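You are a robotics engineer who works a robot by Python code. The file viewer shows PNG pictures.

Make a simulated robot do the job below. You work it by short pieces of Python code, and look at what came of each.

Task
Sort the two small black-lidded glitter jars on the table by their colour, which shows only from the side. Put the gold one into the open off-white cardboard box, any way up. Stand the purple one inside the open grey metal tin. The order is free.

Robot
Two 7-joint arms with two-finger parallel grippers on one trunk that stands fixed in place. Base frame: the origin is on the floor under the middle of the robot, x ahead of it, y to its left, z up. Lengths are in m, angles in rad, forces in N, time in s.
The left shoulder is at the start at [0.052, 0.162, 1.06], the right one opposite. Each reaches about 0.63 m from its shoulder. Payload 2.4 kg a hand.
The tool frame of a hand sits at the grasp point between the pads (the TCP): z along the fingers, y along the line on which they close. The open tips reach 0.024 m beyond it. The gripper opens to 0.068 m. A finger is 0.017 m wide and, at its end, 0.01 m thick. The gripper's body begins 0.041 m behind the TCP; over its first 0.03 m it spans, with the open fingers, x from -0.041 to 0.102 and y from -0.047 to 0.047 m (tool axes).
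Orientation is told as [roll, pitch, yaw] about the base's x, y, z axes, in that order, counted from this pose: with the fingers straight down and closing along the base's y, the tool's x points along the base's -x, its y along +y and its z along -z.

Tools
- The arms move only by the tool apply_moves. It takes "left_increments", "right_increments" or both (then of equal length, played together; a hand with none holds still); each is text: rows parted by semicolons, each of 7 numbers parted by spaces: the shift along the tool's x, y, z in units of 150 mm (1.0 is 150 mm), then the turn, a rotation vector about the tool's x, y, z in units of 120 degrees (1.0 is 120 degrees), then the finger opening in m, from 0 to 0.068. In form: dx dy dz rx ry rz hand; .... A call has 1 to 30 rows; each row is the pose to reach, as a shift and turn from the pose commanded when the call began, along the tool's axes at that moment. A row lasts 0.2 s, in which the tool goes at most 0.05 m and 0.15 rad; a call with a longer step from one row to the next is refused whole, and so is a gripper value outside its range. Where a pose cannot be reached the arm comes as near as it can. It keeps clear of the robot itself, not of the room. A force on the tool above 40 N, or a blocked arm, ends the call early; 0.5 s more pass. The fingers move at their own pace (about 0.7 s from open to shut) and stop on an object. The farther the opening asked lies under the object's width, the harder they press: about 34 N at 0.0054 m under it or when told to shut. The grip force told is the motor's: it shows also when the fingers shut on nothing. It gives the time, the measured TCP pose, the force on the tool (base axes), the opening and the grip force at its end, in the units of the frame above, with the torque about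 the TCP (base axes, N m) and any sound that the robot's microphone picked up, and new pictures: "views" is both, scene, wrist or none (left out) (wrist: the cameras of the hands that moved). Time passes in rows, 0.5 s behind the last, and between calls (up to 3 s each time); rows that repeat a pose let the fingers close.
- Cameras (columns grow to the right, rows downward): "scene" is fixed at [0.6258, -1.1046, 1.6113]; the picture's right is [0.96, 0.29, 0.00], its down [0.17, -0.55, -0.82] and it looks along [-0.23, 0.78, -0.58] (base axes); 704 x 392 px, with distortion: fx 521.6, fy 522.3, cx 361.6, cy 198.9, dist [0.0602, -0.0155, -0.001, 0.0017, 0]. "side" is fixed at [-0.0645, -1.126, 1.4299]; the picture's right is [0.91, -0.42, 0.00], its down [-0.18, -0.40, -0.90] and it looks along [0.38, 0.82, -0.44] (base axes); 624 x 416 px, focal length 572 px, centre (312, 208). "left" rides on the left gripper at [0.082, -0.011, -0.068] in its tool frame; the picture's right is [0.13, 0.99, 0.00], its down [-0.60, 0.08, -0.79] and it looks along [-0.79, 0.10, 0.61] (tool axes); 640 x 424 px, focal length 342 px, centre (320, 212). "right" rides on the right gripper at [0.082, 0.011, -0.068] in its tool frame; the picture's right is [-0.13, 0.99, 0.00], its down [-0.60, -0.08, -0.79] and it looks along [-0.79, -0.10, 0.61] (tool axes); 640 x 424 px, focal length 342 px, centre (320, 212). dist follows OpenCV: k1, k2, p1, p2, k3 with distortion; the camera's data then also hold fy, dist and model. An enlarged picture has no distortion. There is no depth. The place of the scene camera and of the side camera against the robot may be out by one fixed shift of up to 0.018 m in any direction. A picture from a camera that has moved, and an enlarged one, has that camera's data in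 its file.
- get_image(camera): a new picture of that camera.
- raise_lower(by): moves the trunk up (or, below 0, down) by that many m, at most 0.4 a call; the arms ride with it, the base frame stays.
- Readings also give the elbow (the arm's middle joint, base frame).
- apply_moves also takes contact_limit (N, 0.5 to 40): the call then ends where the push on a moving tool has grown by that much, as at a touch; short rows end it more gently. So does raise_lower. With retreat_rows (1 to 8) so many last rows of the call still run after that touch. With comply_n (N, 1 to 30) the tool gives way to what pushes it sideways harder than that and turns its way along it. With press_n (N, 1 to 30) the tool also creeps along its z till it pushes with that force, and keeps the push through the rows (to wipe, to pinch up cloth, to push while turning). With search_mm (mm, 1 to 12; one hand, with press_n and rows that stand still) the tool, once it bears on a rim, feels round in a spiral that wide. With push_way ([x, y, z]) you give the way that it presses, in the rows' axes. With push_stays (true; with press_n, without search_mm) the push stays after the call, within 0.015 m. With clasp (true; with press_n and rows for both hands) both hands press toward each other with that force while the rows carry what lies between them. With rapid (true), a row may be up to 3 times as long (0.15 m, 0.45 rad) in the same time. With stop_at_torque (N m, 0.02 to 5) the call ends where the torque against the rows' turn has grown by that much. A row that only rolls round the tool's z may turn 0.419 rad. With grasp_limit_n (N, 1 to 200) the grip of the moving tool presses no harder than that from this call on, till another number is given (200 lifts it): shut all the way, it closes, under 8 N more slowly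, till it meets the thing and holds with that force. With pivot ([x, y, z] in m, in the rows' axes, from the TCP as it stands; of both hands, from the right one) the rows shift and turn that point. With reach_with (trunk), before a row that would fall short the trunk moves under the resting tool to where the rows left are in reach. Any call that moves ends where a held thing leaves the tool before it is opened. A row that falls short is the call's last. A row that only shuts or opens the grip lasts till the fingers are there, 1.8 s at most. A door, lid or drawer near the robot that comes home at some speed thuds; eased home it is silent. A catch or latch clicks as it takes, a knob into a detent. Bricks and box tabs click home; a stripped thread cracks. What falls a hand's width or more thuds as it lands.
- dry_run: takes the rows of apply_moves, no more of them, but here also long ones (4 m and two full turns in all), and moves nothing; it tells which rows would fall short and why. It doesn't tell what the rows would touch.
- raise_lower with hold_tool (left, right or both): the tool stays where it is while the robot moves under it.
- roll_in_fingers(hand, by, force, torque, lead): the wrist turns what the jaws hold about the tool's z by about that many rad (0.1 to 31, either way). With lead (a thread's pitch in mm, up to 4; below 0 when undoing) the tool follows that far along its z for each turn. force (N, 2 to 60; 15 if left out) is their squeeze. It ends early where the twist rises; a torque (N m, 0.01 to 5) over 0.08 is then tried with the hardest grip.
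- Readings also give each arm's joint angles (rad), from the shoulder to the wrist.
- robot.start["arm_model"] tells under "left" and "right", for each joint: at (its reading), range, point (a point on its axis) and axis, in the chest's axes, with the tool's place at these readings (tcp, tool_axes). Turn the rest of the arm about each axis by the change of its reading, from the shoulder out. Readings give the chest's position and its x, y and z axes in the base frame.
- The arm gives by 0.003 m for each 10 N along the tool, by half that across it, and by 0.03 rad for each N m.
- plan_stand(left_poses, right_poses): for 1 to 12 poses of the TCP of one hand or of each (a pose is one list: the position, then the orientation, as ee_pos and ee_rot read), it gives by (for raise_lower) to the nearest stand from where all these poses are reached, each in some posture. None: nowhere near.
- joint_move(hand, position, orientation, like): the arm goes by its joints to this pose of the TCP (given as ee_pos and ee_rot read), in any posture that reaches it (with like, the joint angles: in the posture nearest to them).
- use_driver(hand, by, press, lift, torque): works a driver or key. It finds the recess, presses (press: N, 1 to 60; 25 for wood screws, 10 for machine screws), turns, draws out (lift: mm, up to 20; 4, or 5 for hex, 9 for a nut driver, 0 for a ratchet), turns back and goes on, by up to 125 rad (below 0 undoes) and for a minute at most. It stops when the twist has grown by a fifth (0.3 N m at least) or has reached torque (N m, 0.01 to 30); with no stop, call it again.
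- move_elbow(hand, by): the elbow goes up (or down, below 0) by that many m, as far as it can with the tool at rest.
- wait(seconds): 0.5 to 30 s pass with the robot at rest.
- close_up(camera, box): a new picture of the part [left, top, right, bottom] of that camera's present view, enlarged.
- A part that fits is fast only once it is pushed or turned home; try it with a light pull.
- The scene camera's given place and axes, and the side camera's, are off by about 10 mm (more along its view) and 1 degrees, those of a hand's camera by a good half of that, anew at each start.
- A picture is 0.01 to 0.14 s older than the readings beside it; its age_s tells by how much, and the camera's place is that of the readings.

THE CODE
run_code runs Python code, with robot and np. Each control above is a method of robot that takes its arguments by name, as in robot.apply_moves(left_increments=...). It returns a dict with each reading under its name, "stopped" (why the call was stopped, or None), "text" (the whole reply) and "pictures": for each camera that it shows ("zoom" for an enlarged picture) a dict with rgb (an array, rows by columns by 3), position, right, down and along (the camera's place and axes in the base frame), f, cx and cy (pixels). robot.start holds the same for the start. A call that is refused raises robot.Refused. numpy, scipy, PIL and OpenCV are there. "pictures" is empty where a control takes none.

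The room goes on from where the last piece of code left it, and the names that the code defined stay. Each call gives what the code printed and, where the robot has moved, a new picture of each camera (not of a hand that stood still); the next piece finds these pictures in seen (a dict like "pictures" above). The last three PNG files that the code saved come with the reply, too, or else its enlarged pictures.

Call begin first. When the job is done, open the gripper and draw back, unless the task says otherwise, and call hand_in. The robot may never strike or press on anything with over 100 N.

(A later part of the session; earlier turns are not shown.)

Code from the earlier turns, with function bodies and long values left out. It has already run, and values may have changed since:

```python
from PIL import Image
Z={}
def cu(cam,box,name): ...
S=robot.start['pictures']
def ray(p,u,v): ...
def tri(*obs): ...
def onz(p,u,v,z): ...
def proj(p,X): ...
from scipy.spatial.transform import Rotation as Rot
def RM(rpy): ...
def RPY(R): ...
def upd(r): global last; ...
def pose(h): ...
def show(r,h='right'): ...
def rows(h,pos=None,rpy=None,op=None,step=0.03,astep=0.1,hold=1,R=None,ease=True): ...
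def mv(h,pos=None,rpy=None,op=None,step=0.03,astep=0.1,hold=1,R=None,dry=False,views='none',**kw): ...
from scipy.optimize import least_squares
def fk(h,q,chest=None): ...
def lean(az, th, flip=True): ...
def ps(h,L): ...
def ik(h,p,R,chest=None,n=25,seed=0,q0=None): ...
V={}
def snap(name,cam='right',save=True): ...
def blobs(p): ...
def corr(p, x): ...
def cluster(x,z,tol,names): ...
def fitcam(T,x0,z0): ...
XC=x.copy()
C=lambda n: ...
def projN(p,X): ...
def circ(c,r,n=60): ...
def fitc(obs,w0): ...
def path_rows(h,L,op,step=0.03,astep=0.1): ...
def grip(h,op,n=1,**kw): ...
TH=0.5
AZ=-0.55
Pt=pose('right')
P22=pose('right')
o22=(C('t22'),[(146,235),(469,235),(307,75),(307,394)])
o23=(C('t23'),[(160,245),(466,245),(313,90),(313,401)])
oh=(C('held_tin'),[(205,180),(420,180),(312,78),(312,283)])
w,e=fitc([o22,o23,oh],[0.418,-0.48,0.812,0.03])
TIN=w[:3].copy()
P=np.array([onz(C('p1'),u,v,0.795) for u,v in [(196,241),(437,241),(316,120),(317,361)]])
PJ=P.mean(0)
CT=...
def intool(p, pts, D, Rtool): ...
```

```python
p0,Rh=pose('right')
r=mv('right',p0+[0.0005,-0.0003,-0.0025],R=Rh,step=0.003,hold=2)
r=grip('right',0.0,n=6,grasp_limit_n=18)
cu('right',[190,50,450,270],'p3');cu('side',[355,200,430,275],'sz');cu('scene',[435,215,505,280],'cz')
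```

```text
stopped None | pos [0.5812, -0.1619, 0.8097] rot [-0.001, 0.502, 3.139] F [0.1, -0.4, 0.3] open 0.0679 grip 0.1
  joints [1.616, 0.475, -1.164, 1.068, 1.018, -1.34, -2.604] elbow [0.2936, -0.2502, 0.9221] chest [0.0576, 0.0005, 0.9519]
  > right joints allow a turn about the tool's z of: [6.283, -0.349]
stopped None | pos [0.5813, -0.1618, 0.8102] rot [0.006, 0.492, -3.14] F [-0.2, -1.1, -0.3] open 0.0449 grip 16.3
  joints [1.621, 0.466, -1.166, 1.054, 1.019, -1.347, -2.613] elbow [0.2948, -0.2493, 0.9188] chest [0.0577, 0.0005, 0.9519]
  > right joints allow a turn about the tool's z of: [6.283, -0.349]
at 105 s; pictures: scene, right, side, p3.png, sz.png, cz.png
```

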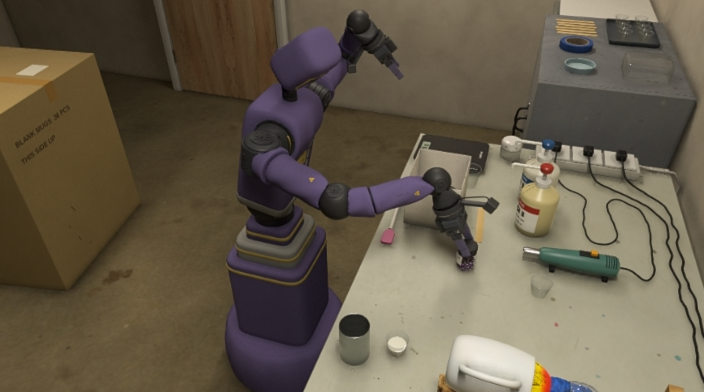

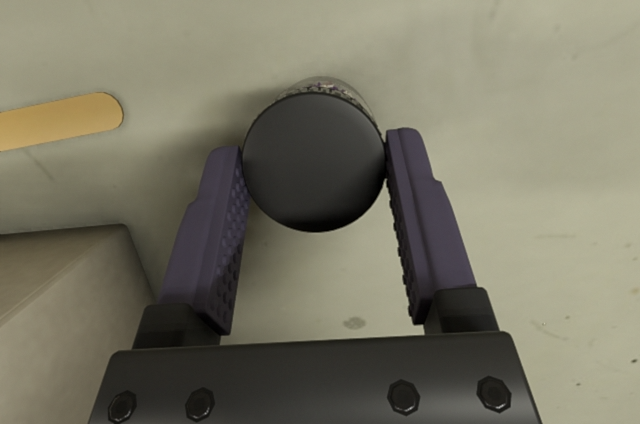

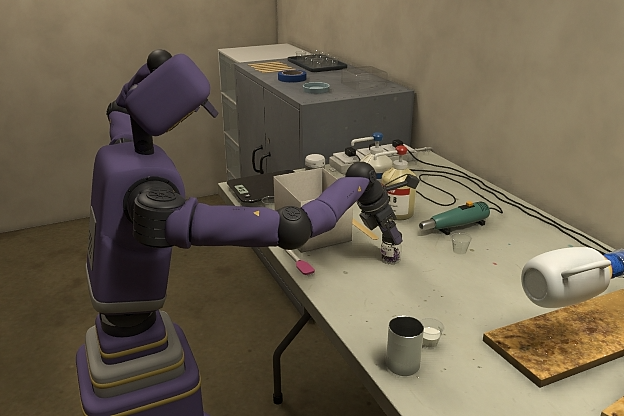

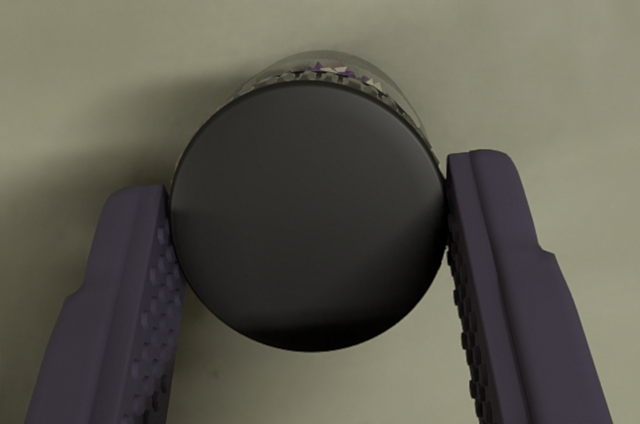

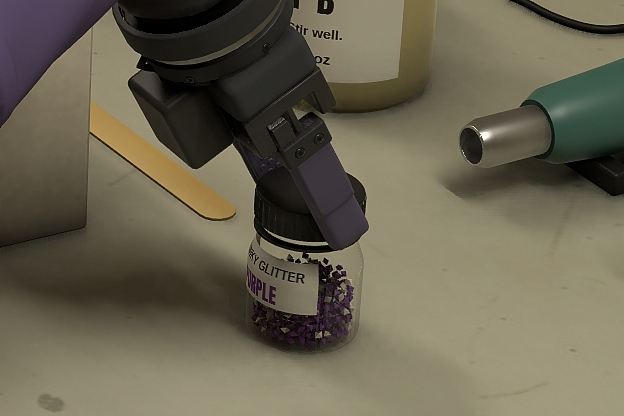

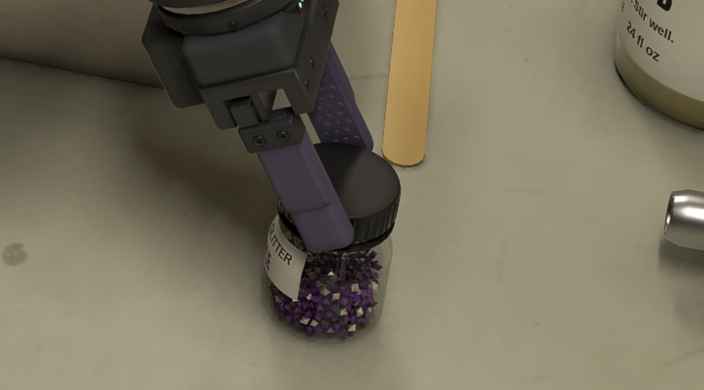

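```python
print('held',intool(Z['p3'],[(171,217),(447,217),(310,82),(310,352)],0.0442,lean(0,TH)))
p0,Rh=pose('right');PP=p0.copy()
r=mv('right',p0+[0,0,0.012],R=Rh,step=0.004)
r=upd(robot.wait(seconds=1.5));show(r)
cu('right',[190,50,450,270],'p4');cu('side',[355,200,430,275],'sz')
print(np.abs(Z['p4']['rgb'][100:340,180:440].astype(int)-Z['p3']['rgb'][100:340,180:440]).mean())
```

```text
held [ 0.0074 -0.0009 -0.0152]
stopped None | pos [0.5813, -0.1594, 0.8209] rot [0.006, 0.492, -3.14] F [-0.2, -0.7, -0.1] open 0.0449 grip 16.2
  joints [1.648, 0.459, -1.159, 1.04, 1.028, -1.37, -2.623] elbow [0.2984, -0.2466, 0.9287] chest [0.0577, 0.0005, 0.9519]
  > right joints allow a turn about the tool's z of: [6.283, -0.349]
stopped None | pos [0.5813, -0.1595, 0.8209] rot [0.006, 0.492, -3.14] F [-0.5, -0.2, -0.6] open 0.0449 grip 15.7
  joints [1.648, 0.459, -1.159, 1.04, 1.028, -1.37, -2.623] elbow [0.3001, -0.2476, 0.9248] chest [0.0577, 0.0005, 0.9519]
1.7284455128205127
at 108 s; pictures: scene, right, side, p4.png, sz.png
```

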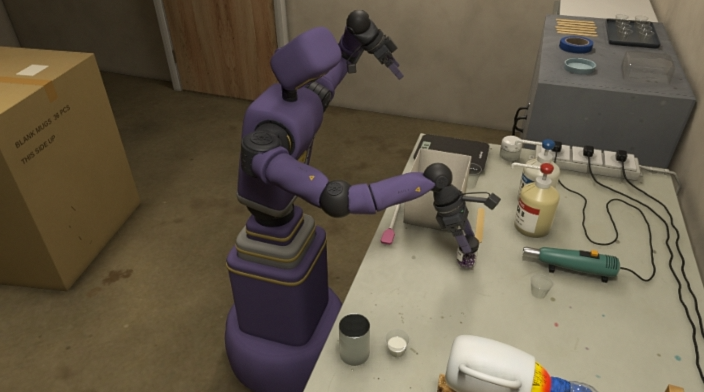

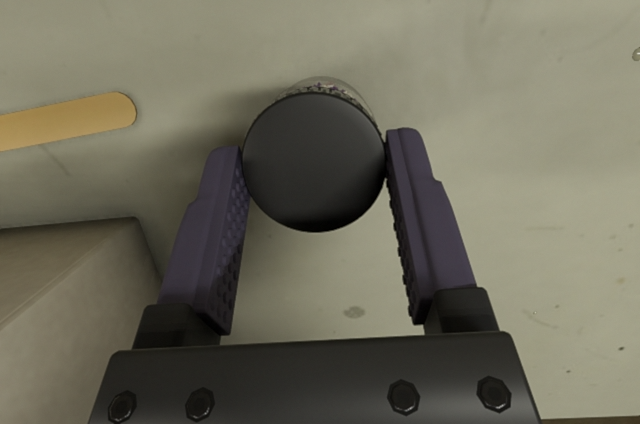

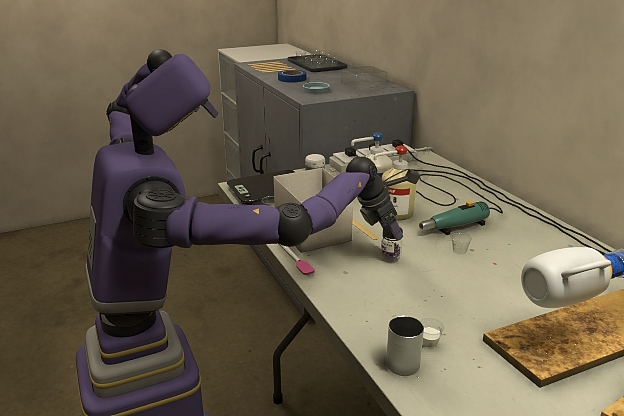

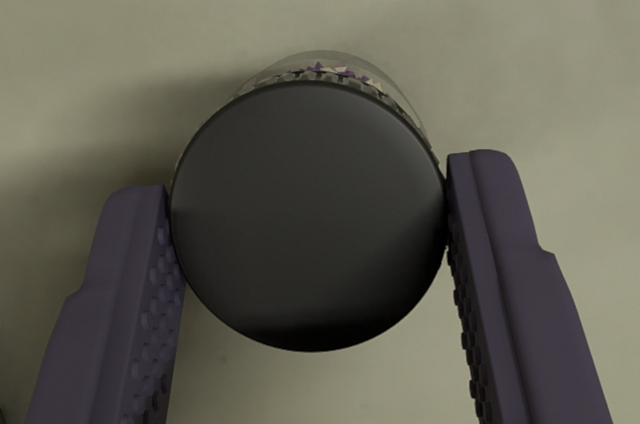

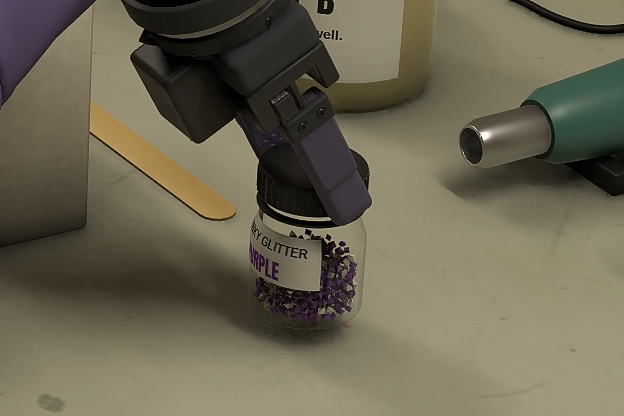

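```python
r=mv('right',[0.565,-0.175,0.92],R=lean(0,TH),step=0.02)
r=mv('right',[0.4073,-0.4769,0.925],R=lean(AZ,TH),step=0.02)
cu('right',[190,20,450,270],'q1');cu('side',[365,255,455,380],'sz');cu('scene',[305,260,415,375],'cz')
```

```text
stopped None | pos [0.5627, -0.1767, 0.9229] rot [0.006, 0.501, -3.141] F [0.9, 0.2, -0.2] open 0.0449 grip 15.7
  joints [1.848, 0.497, -1.084, 1.07, 1.103, -1.602, -2.672] elbow [0.2952, -0.2555, 0.9727] chest [0.0576, 0.0004, 0.9519]
  > right joints allow a turn about the tool's z of: [6.283, -0.349]
stopped None | pos [0.4103, -0.4769, 0.9197] rot [-0.013, 0.498, 2.59] F [0.0, 0.1, -0.4] open 0.0449 grip 15.5
  joints [1.707, 1.34, -0.929, 1.292, 1.182, -1.641, -2.763] elbow [0.1464, -0.3894, 0.9587] chest [0.0577, 0.0002, 0.9527]
  > right joints allow a turn about the tool's z of: [5.76, -0.175]
at 115 s; pictures: scene, right, side, q1.png, sz.png, cz.png
```

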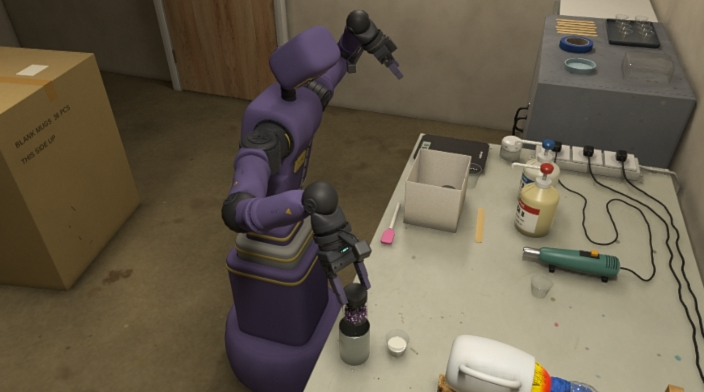

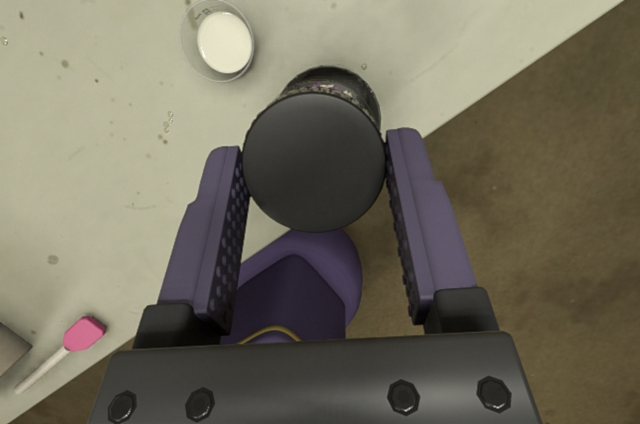

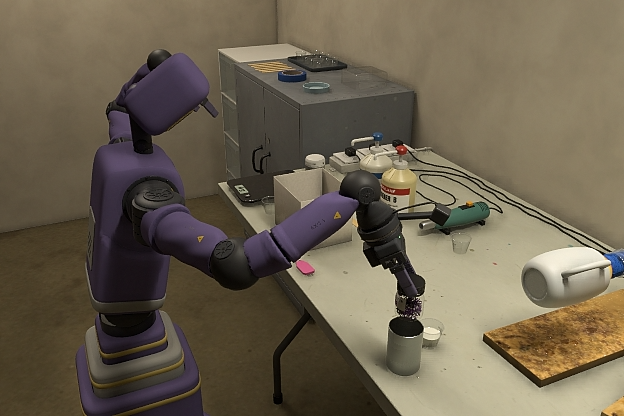

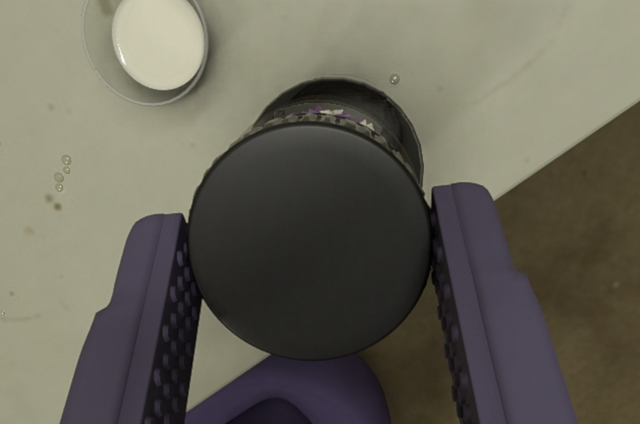

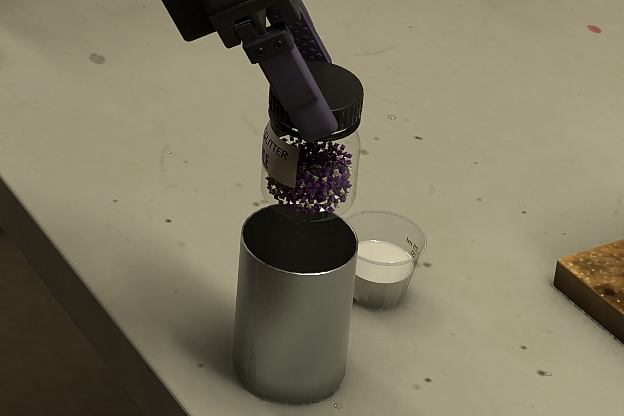

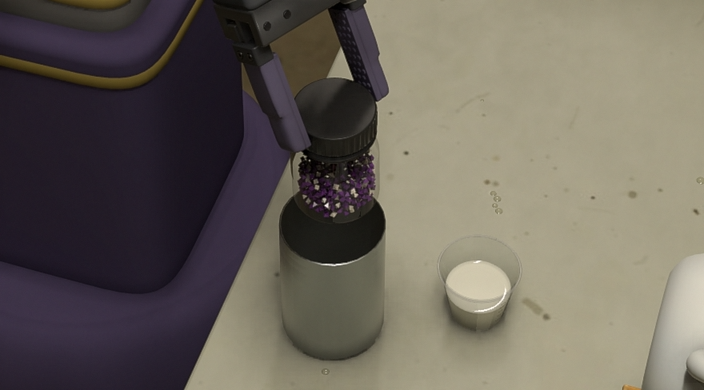

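```python
t,_=tri((Z['sz'],299,239),(Z['cz'],332.5,227));l,_=tri((Z['sz'],316,87),(Z['cz'],335,109));print(t,l,l-t)
pp,RR=pose('right')
print('tin from wrist',[onz(C('q1'),u,v,0.8125) for u,v in [(335,76),(423,170)]])
def fit_fixed(p,pts,z,r,w0):
    def f(w): return [np.linalg.norm(onz(p,u,v,z)[:2]-w)-r for u,v in pts]
    return least_squares(f,w0,diff_step=1e-3).x
print(fit_fixed(C('q1'),[(335,76),(423,170),(395,104),(275,100)],0.8125,0.0296,TIN[:2]),TIN)
print('jar axis',pp+Rot.from_euler('z',AZ).apply([0.0074,-0.0009,-0.0152]))
```

```text
[ 0.4181 -0.462   0.8186] [ 0.4204 -0.4617  0.9121] [0.0023 0.0003 0.0935]
tin from wrist [array([ 0.4377, -0.4995,  0.8125]), array([ 0.398 , -0.5047,  0.8125])]
[ 0.41457352 -0.48029793] [ 0.4154 -0.481   0.8134]
jar axis [ 0.41613826 -0.48153516  0.9045    ]
at 115 s; pictures: none, as the robot has not moved
```

```python
r=mv('right',[0.408,-0.4765,0.903],R=lean(AZ,TH),step=0.005,contact_limit=2.5)
if not r['stopped']:
    r=mv('right',[0.408,-0.4765,0.872],R=lean(AZ,TH),step=0.003,contact_limit=2)
cu('right',[190,20,450,270],'q2');cu('side',[365,270,455,380],'sz');cu('scene',[305,270,415,375],'cz')
```

```text
stopped None | pos [0.4072, -0.4775, 0.9042] rot [0.004, 0.5, 2.597] F [0.7, 0.2, -0.9] open 0.0449 grip 15.8
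  joints [1.644, 1.384, -0.942, 1.344, 1.206, -1.581, -2.733] elbow [0.1388, -0.3924, 0.9546] chest [0.0576, 0.0002, 0.9527]
  > right joints allow a turn about the tool's z of: [5.76, -0.175]
stopped None | pos [0.4085, -0.4752, 0.8718] rot [0.004, 0.499, 2.591] F [0.1, 1.0, -0.4] open 0.0449 grip 16.2
  joints [1.532, 1.431, -0.979, 1.405, 1.241, -1.457, -2.667] elbow [0.1277, -0.3961, 0.9517] chest [0.0576, 0.0002, 0.9527]
  > right joints allow a turn about the tool's z of: [5.585, -0.349]
at 119 s; pictures: scene, right, side, q2.png, sz.png, cz.png
```

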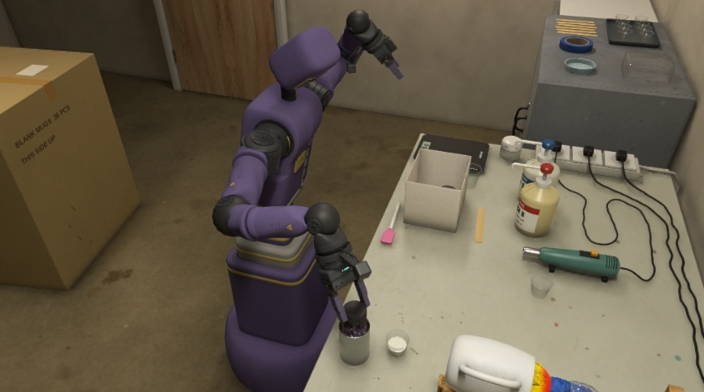

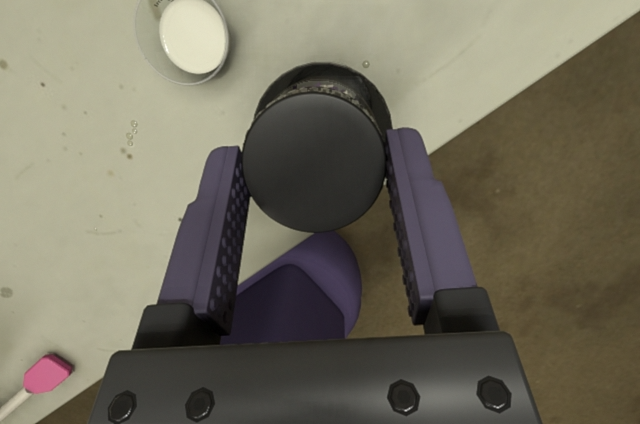

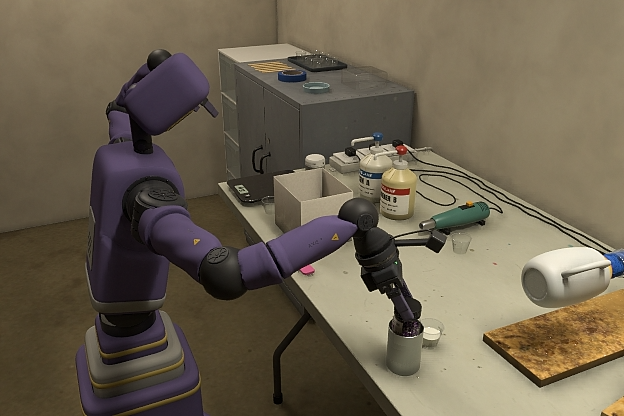

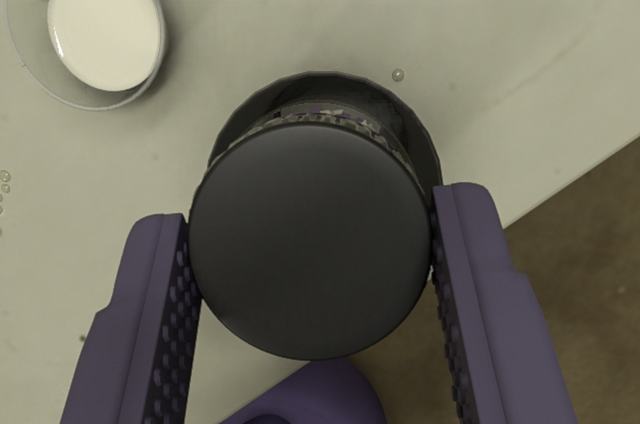

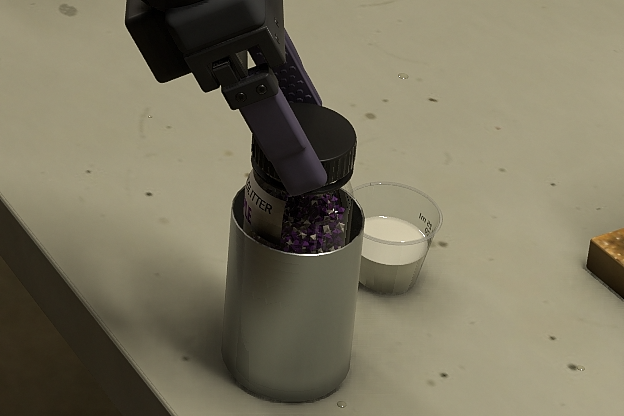

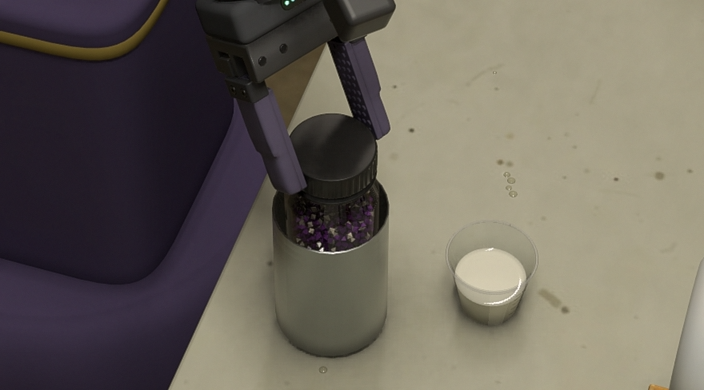

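```python
p0,Rh=pose('right')
r=mv('right',[p0[0]-0.0003,p0[1]-0.0005,0.841],R=Rh,step=0.002,contact_limit=2)
cu('right',[170,40,470,290],'q3');cu('side',[370,290,440,360],'sz');cu('scene',[320,290,390,355],'cz')
```

```text
stopped None | pos [0.4079, -0.4764, 0.8395] rot [0.004, 0.499, 2.589] F [0.3, 0.4, -0.1] open 0.0449 grip 15.6
  joints [1.436, 1.466, -1.019, 1.44, 1.262, -1.33, -2.625] elbow [0.1226, -0.3985, 0.9439] chest [0.0574, 0.0003, 0.9527]
  > right joints allow a turn about the tool's z of: [5.585, -0.349]
at 123 s; pictures: scene, right, side, q3.png, sz.png, cz.png
```

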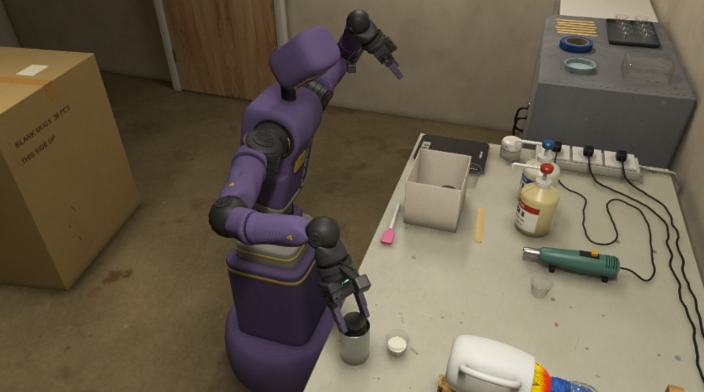

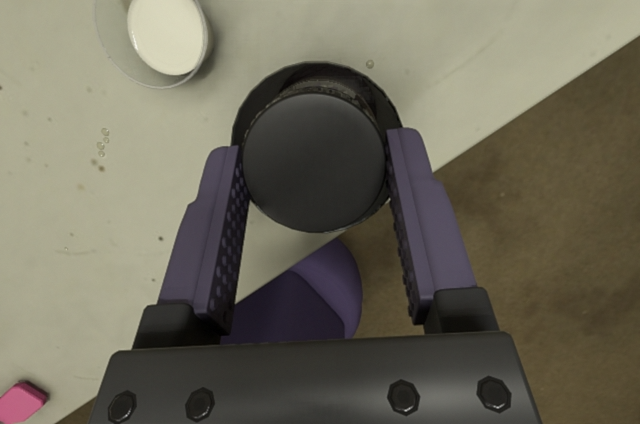

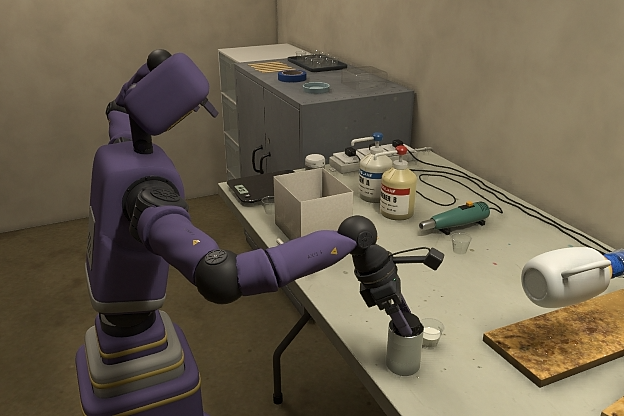

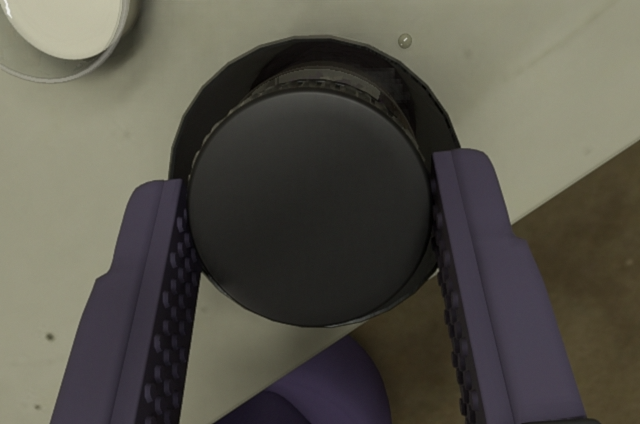

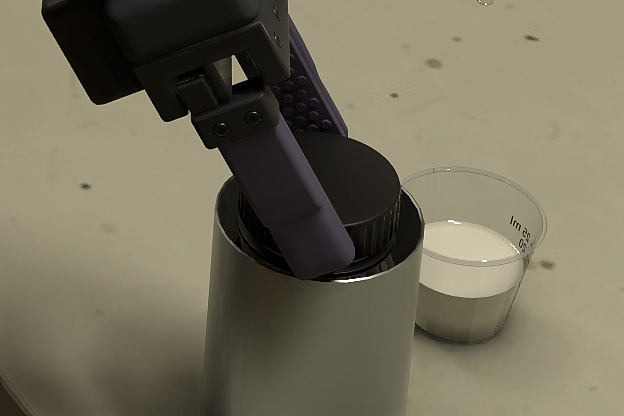

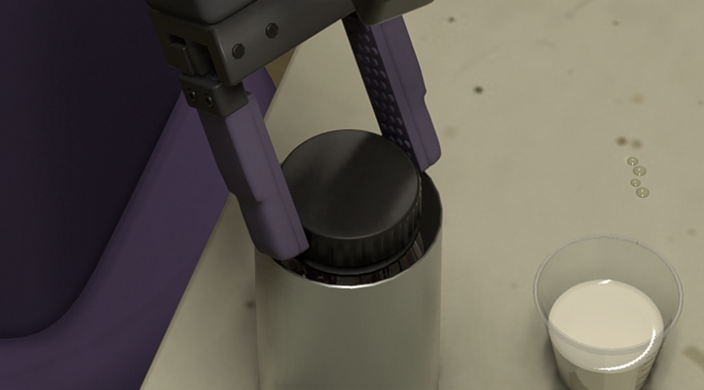

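```python
r=grip('right',0.052,n=5)
cu('right',[170,40,470,290],'q4');cu('side',[365,290,455,380],'sz');cu('scene',[315,290,400,370],'cz')
```

```text
stopped None | pos [0.4076, -0.4762, 0.8391] rot [-0.007, 0.502, 2.585] F [0.3, 0.6, 0.7] open 0.0514 grip 0.0
  joints [1.431, 1.473, -1.021, 1.443, 1.271, -1.316, -2.623] elbow [0.1169, -0.3983, 0.9449] chest [0.0573, 0.0005, 0.9527]
  > right joints allow a turn about the tool's z of: [5.585, -0.349]
at 125 s; pictures: scene, right, side, q4.png, sz.png, cz.png
```

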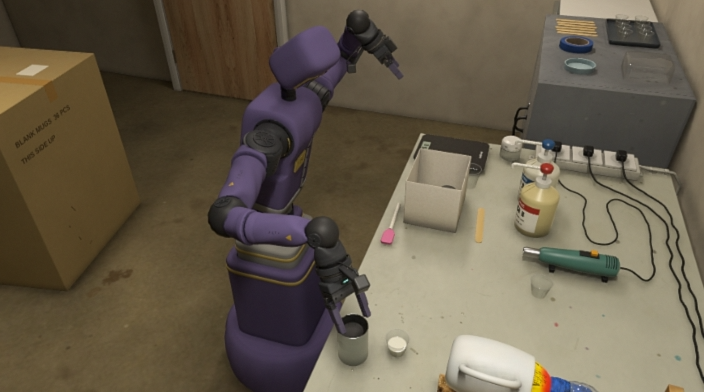

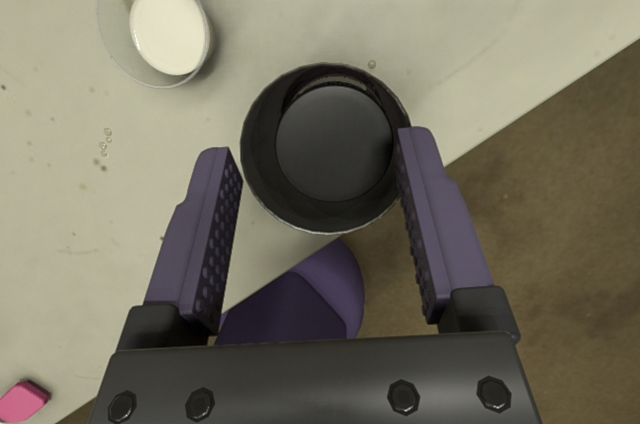

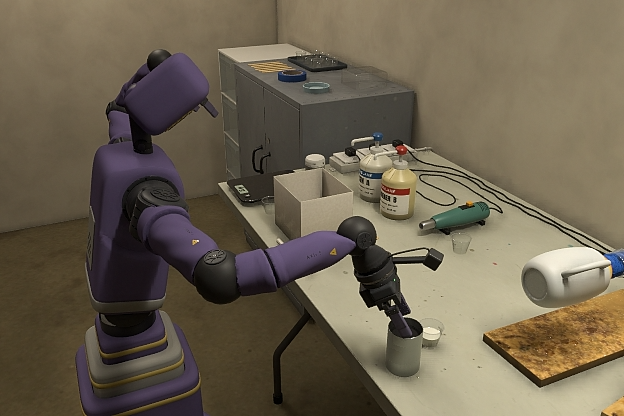

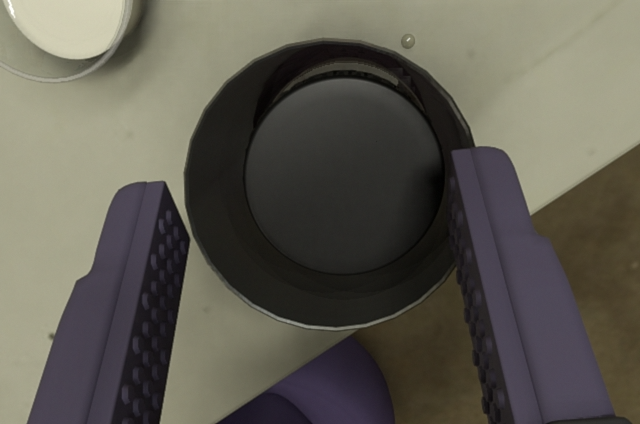

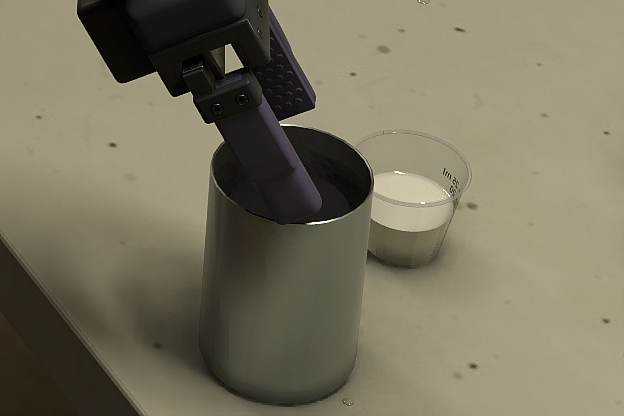

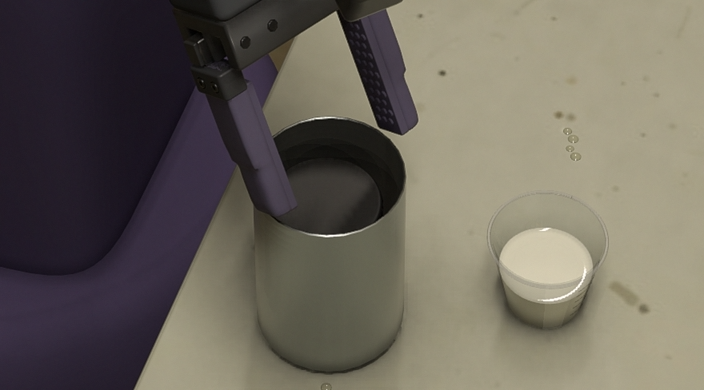

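```python
p0,Rh=pose('right')
r=mv('right',p0+[0,0,0.02],R=Rh,step=0.003,contact_limit=3)
r=mv('right',p0+[0,0,0.06],R=Rh,step=0.012,op=0.068)
cu('right',[220,30,440,210],'q5')
r=mv('right',[0.40,-0.475,0.92],R=lean(AZ,0.7),step=0.015)
cu('right',[230,40,430,210],'q6');cu('side',[365,290,455,380],'sz')
```

```text
stopped None | pos [0.4072, -0.4766, 0.8599] rot [-0.007, 0.502, 2.585] F [0.9, 0.1, 0.4] open 0.0516 grip 0.2
  joints [1.48, 1.456, -0.983, 1.426, 1.258, -1.4, -2.649] elbow [0.1228, -0.3943, 0.9476] chest [0.0575, 0.0002, 0.9527]
  > right joints allow a turn about the tool's z of: [5.585, -0.349]
stopped None | pos [0.4079, -0.4762, 0.8987] rot [-0.004, 0.5, 2.585] F [-0.2, 0.0, 0.1] open 0.0675 grip 0.1
  joints [1.599, 1.388, -0.913, 1.361, 1.206, -1.569, -2.71] elbow [0.1399, -0.3964, 0.954] chest [0.0576, 0.0003, 0.9527]
  > right joints allow a turn about the tool's z of: [5.76, -0.175]
stopped None | pos [0.4009, -0.4759, 0.9208] rot [-0.003, 0.698, 2.592] F [0.0, 0.2, 0.4] open 0.0675 grip 0.0
  joints [1.548, 1.538, -0.906, 1.58, 1.197, -1.395, -2.604] elbow [0.1039, -0.4027, 0.9603] chest [0.0574, 0.0003, 0.9527]
  > right joints allow a turn about the tool's z of: [5.585, -0.349]
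at 130 s; pictures: scene, right, side, q5.png, q6.png, sz.png
```

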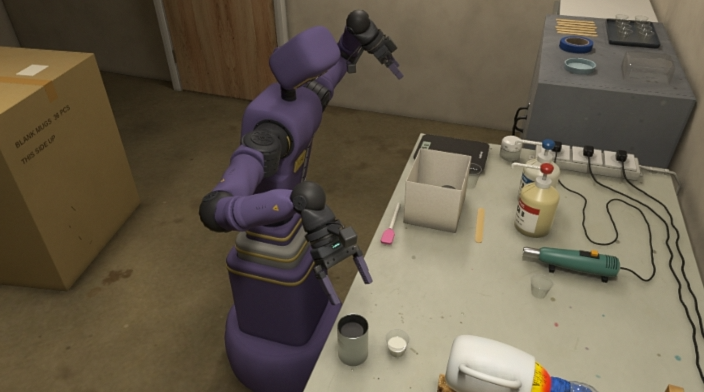

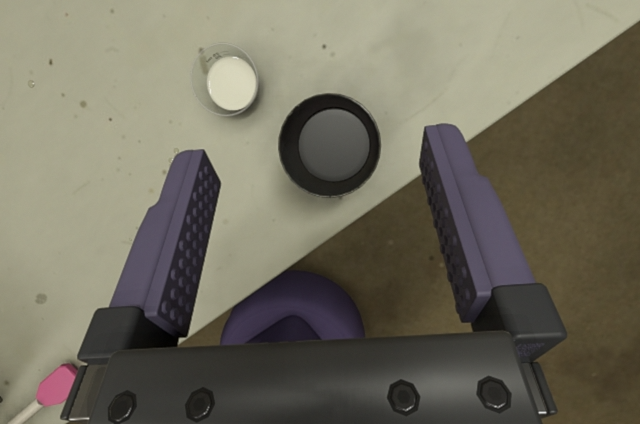

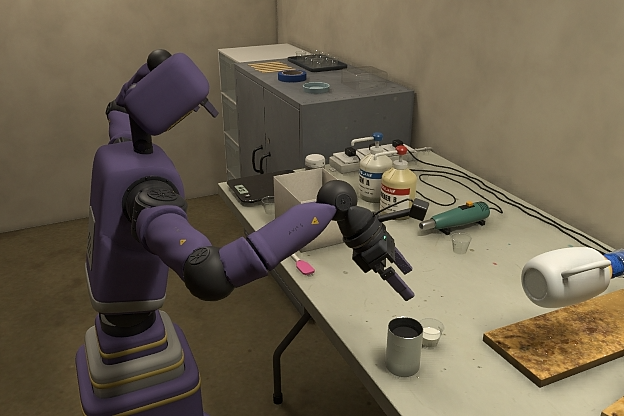

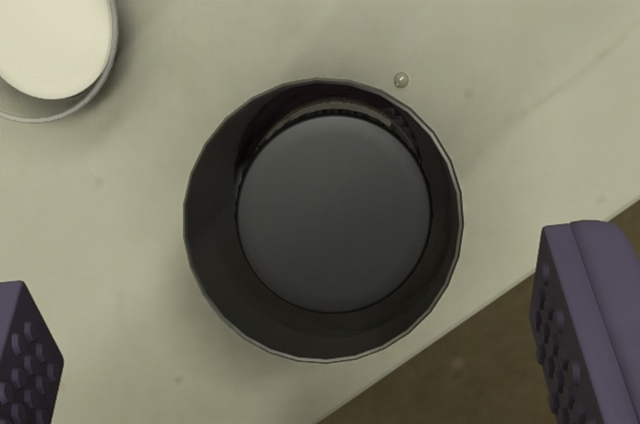

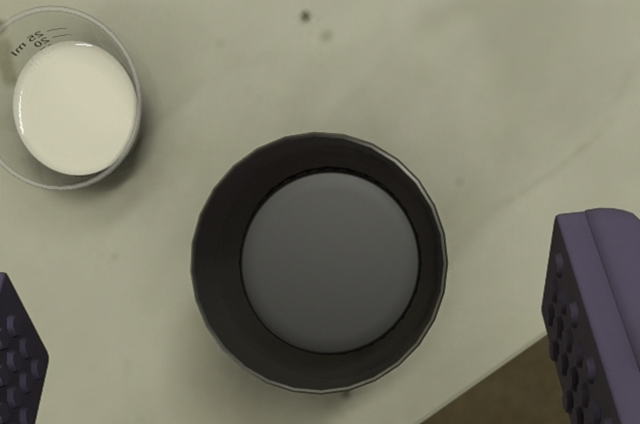

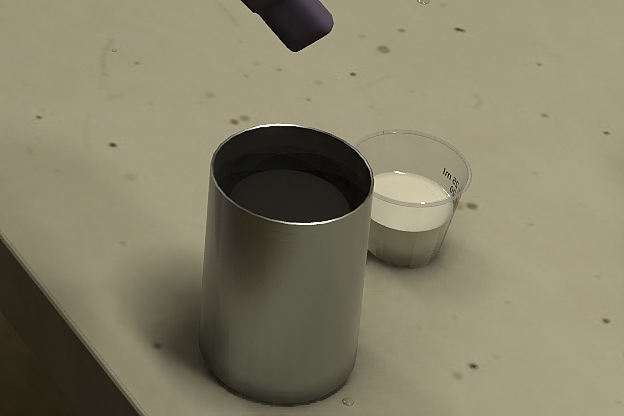

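```python
print('lid',fitc([(C('q5'),[(236,213),(432,213),(333,115),(333,314)]),(C('q6'),[(240,263),(420,263),(330,172),(330,354)])],[0.41,-0.48,0.795,0.022]))
for zz in (0.795,0.797,0.80):
    P=np.array([onz(C('q6'),u,v,zz) for u,v in [(240,263),(420,263),(330,172),(330,354)]]);print(zz,P.mean(0),np.linalg.norm(P[0]-P[1]),np.linalg.norm(P[2]-P[3]))
P=np.mean([onz(C('q6'),u,v,0.8125) for u,v in [(191,263),(448,263),(319,132),(319,394)]],0);print('tin',P,'from start',np.linalg.norm(P[:2]-[0.4095,-0.4502]))
r=mv('right',[0.42,-0.30,1.02],R=lean(-0.2,0.8),step=0.03)
r=mv('right',[0.45,-0.10,1.02],R=lean(0.0,0.85),step=0.03);snap('fin_box')
r=mv('right',[0.36,-0.33,1.03],R=lean(-0.4,0.8),step=0.03)
upd(robot.wait(seconds=2))
for cam in ('scene','side'):
    p=robot.get_image(camera=cam)['pictures'][cam]
    Image.fromarray(np.vstack([S[cam]['rgb'],p['rgb'],np.clip(np.abs(S[cam]['rgb'].astype(int)-p['rgb'])*3,0,255).astype('uint8')])).save('cmp_'+cam+'.png')
```

```text
lid (array([ 0.412 , -0.4845,  0.8052,  0.0216]), np.float64(0.0005))
0.795 [ 0.4124   -0.483875  0.795   ] 0.04534423888433898 0.04504053729697282
0.797 [ 0.41235  -0.483975  0.797   ] 0.04500277769204922 0.04468064457905686
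0.8 [ 0.412375 -0.484075  0.8     ] 0.04428329256051315 0.04404054949702606
tin [ 0.413675 -0.482425  0.8125  ] from start 0.032494326427855075
stopped None | pos [0.4191, -0.2986, 1.0198] rot [0.004, 0.798, 2.942] F [0.6, 0.3, -1.1] open 0.0675 grip 0.0
  joints [1.878, 1.185, -0.84, 1.89, 1.234, -1.794, -2.426] elbow [0.1783, -0.3748, 0.9793] chest [0.0558, -0.0008, 0.9543]
  > right joints allow a turn about the tool's z of: [5.411, -0.524]
stopped None | pos [0.451, -0.1003, 1.018] rot [0.008, 0.85, -3.136] F [0.3, 0.0, -1.2] open 0.0675 grip 0.0
  joints [2.026, 0.613, -1.068, 1.883, 1.124, -1.817, -2.058] elbow [0.2754, -0.2802, 1.0109] chest [0.0581, 0.0019, 0.9517]
  > right joints allow a turn about the tool's z of: [1.745, -1.047]
stopped None | pos [0.3596, -0.3289, 1.0299] rot [-0.009, 0.803, 2.738] F [-0.8, 0.5, 0.3] open 0.0675 grip 0.0
  joints [2.161, 1.36, -1.035, 2.021, 1.328, -1.902, -2.274] elbow [0.1331, -0.3937, 0.985] chest [0.0565, -0.0002, 0.9523]
  > right joints allow a turn about the tool's z of: [5.236, -0.698]
at 141 s; pictures: scene, right, side, fin_box.png, cmp_scene.png, cmp_side.png
```

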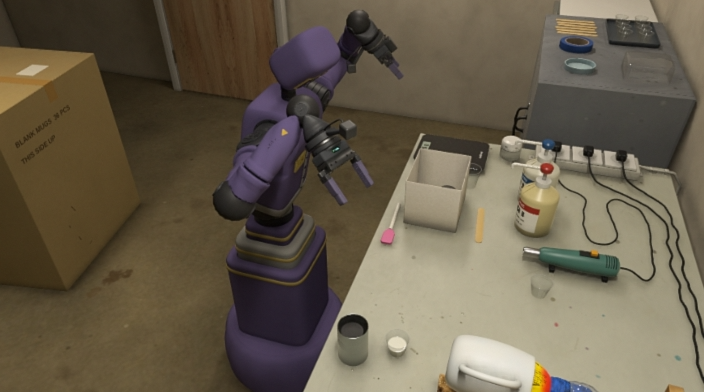

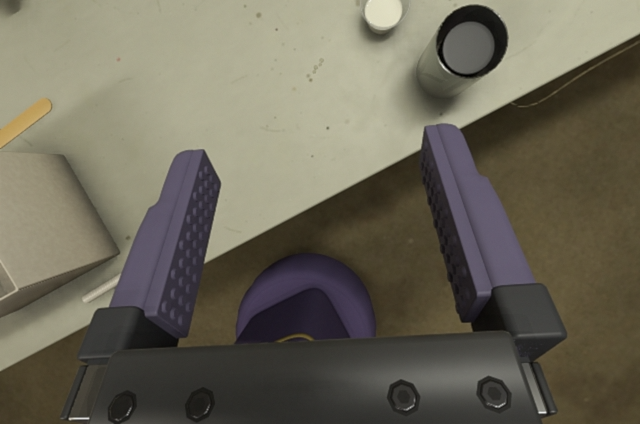

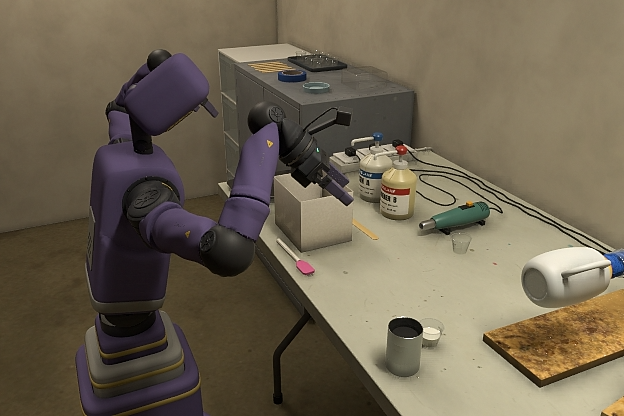

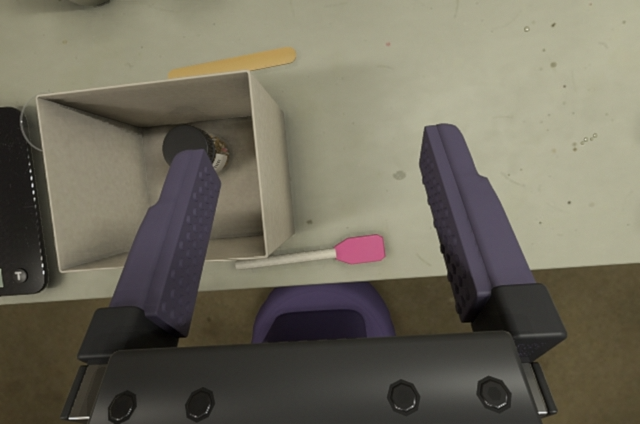

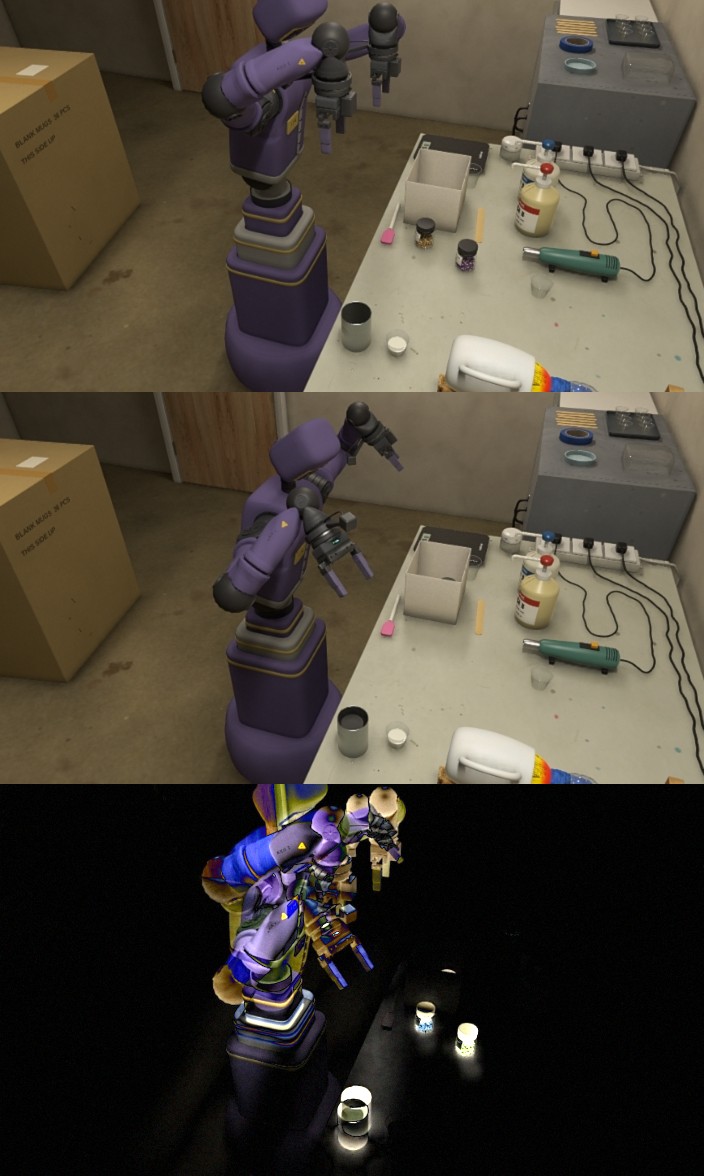

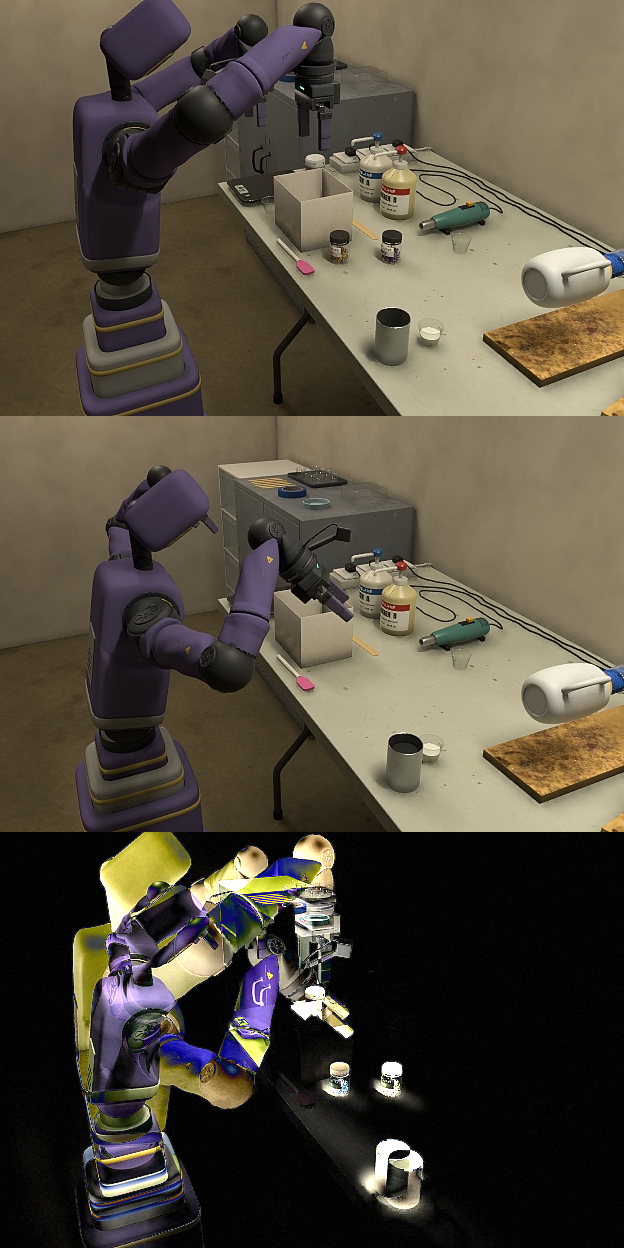

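Request:
hand_in()

```text
Handed in.
```

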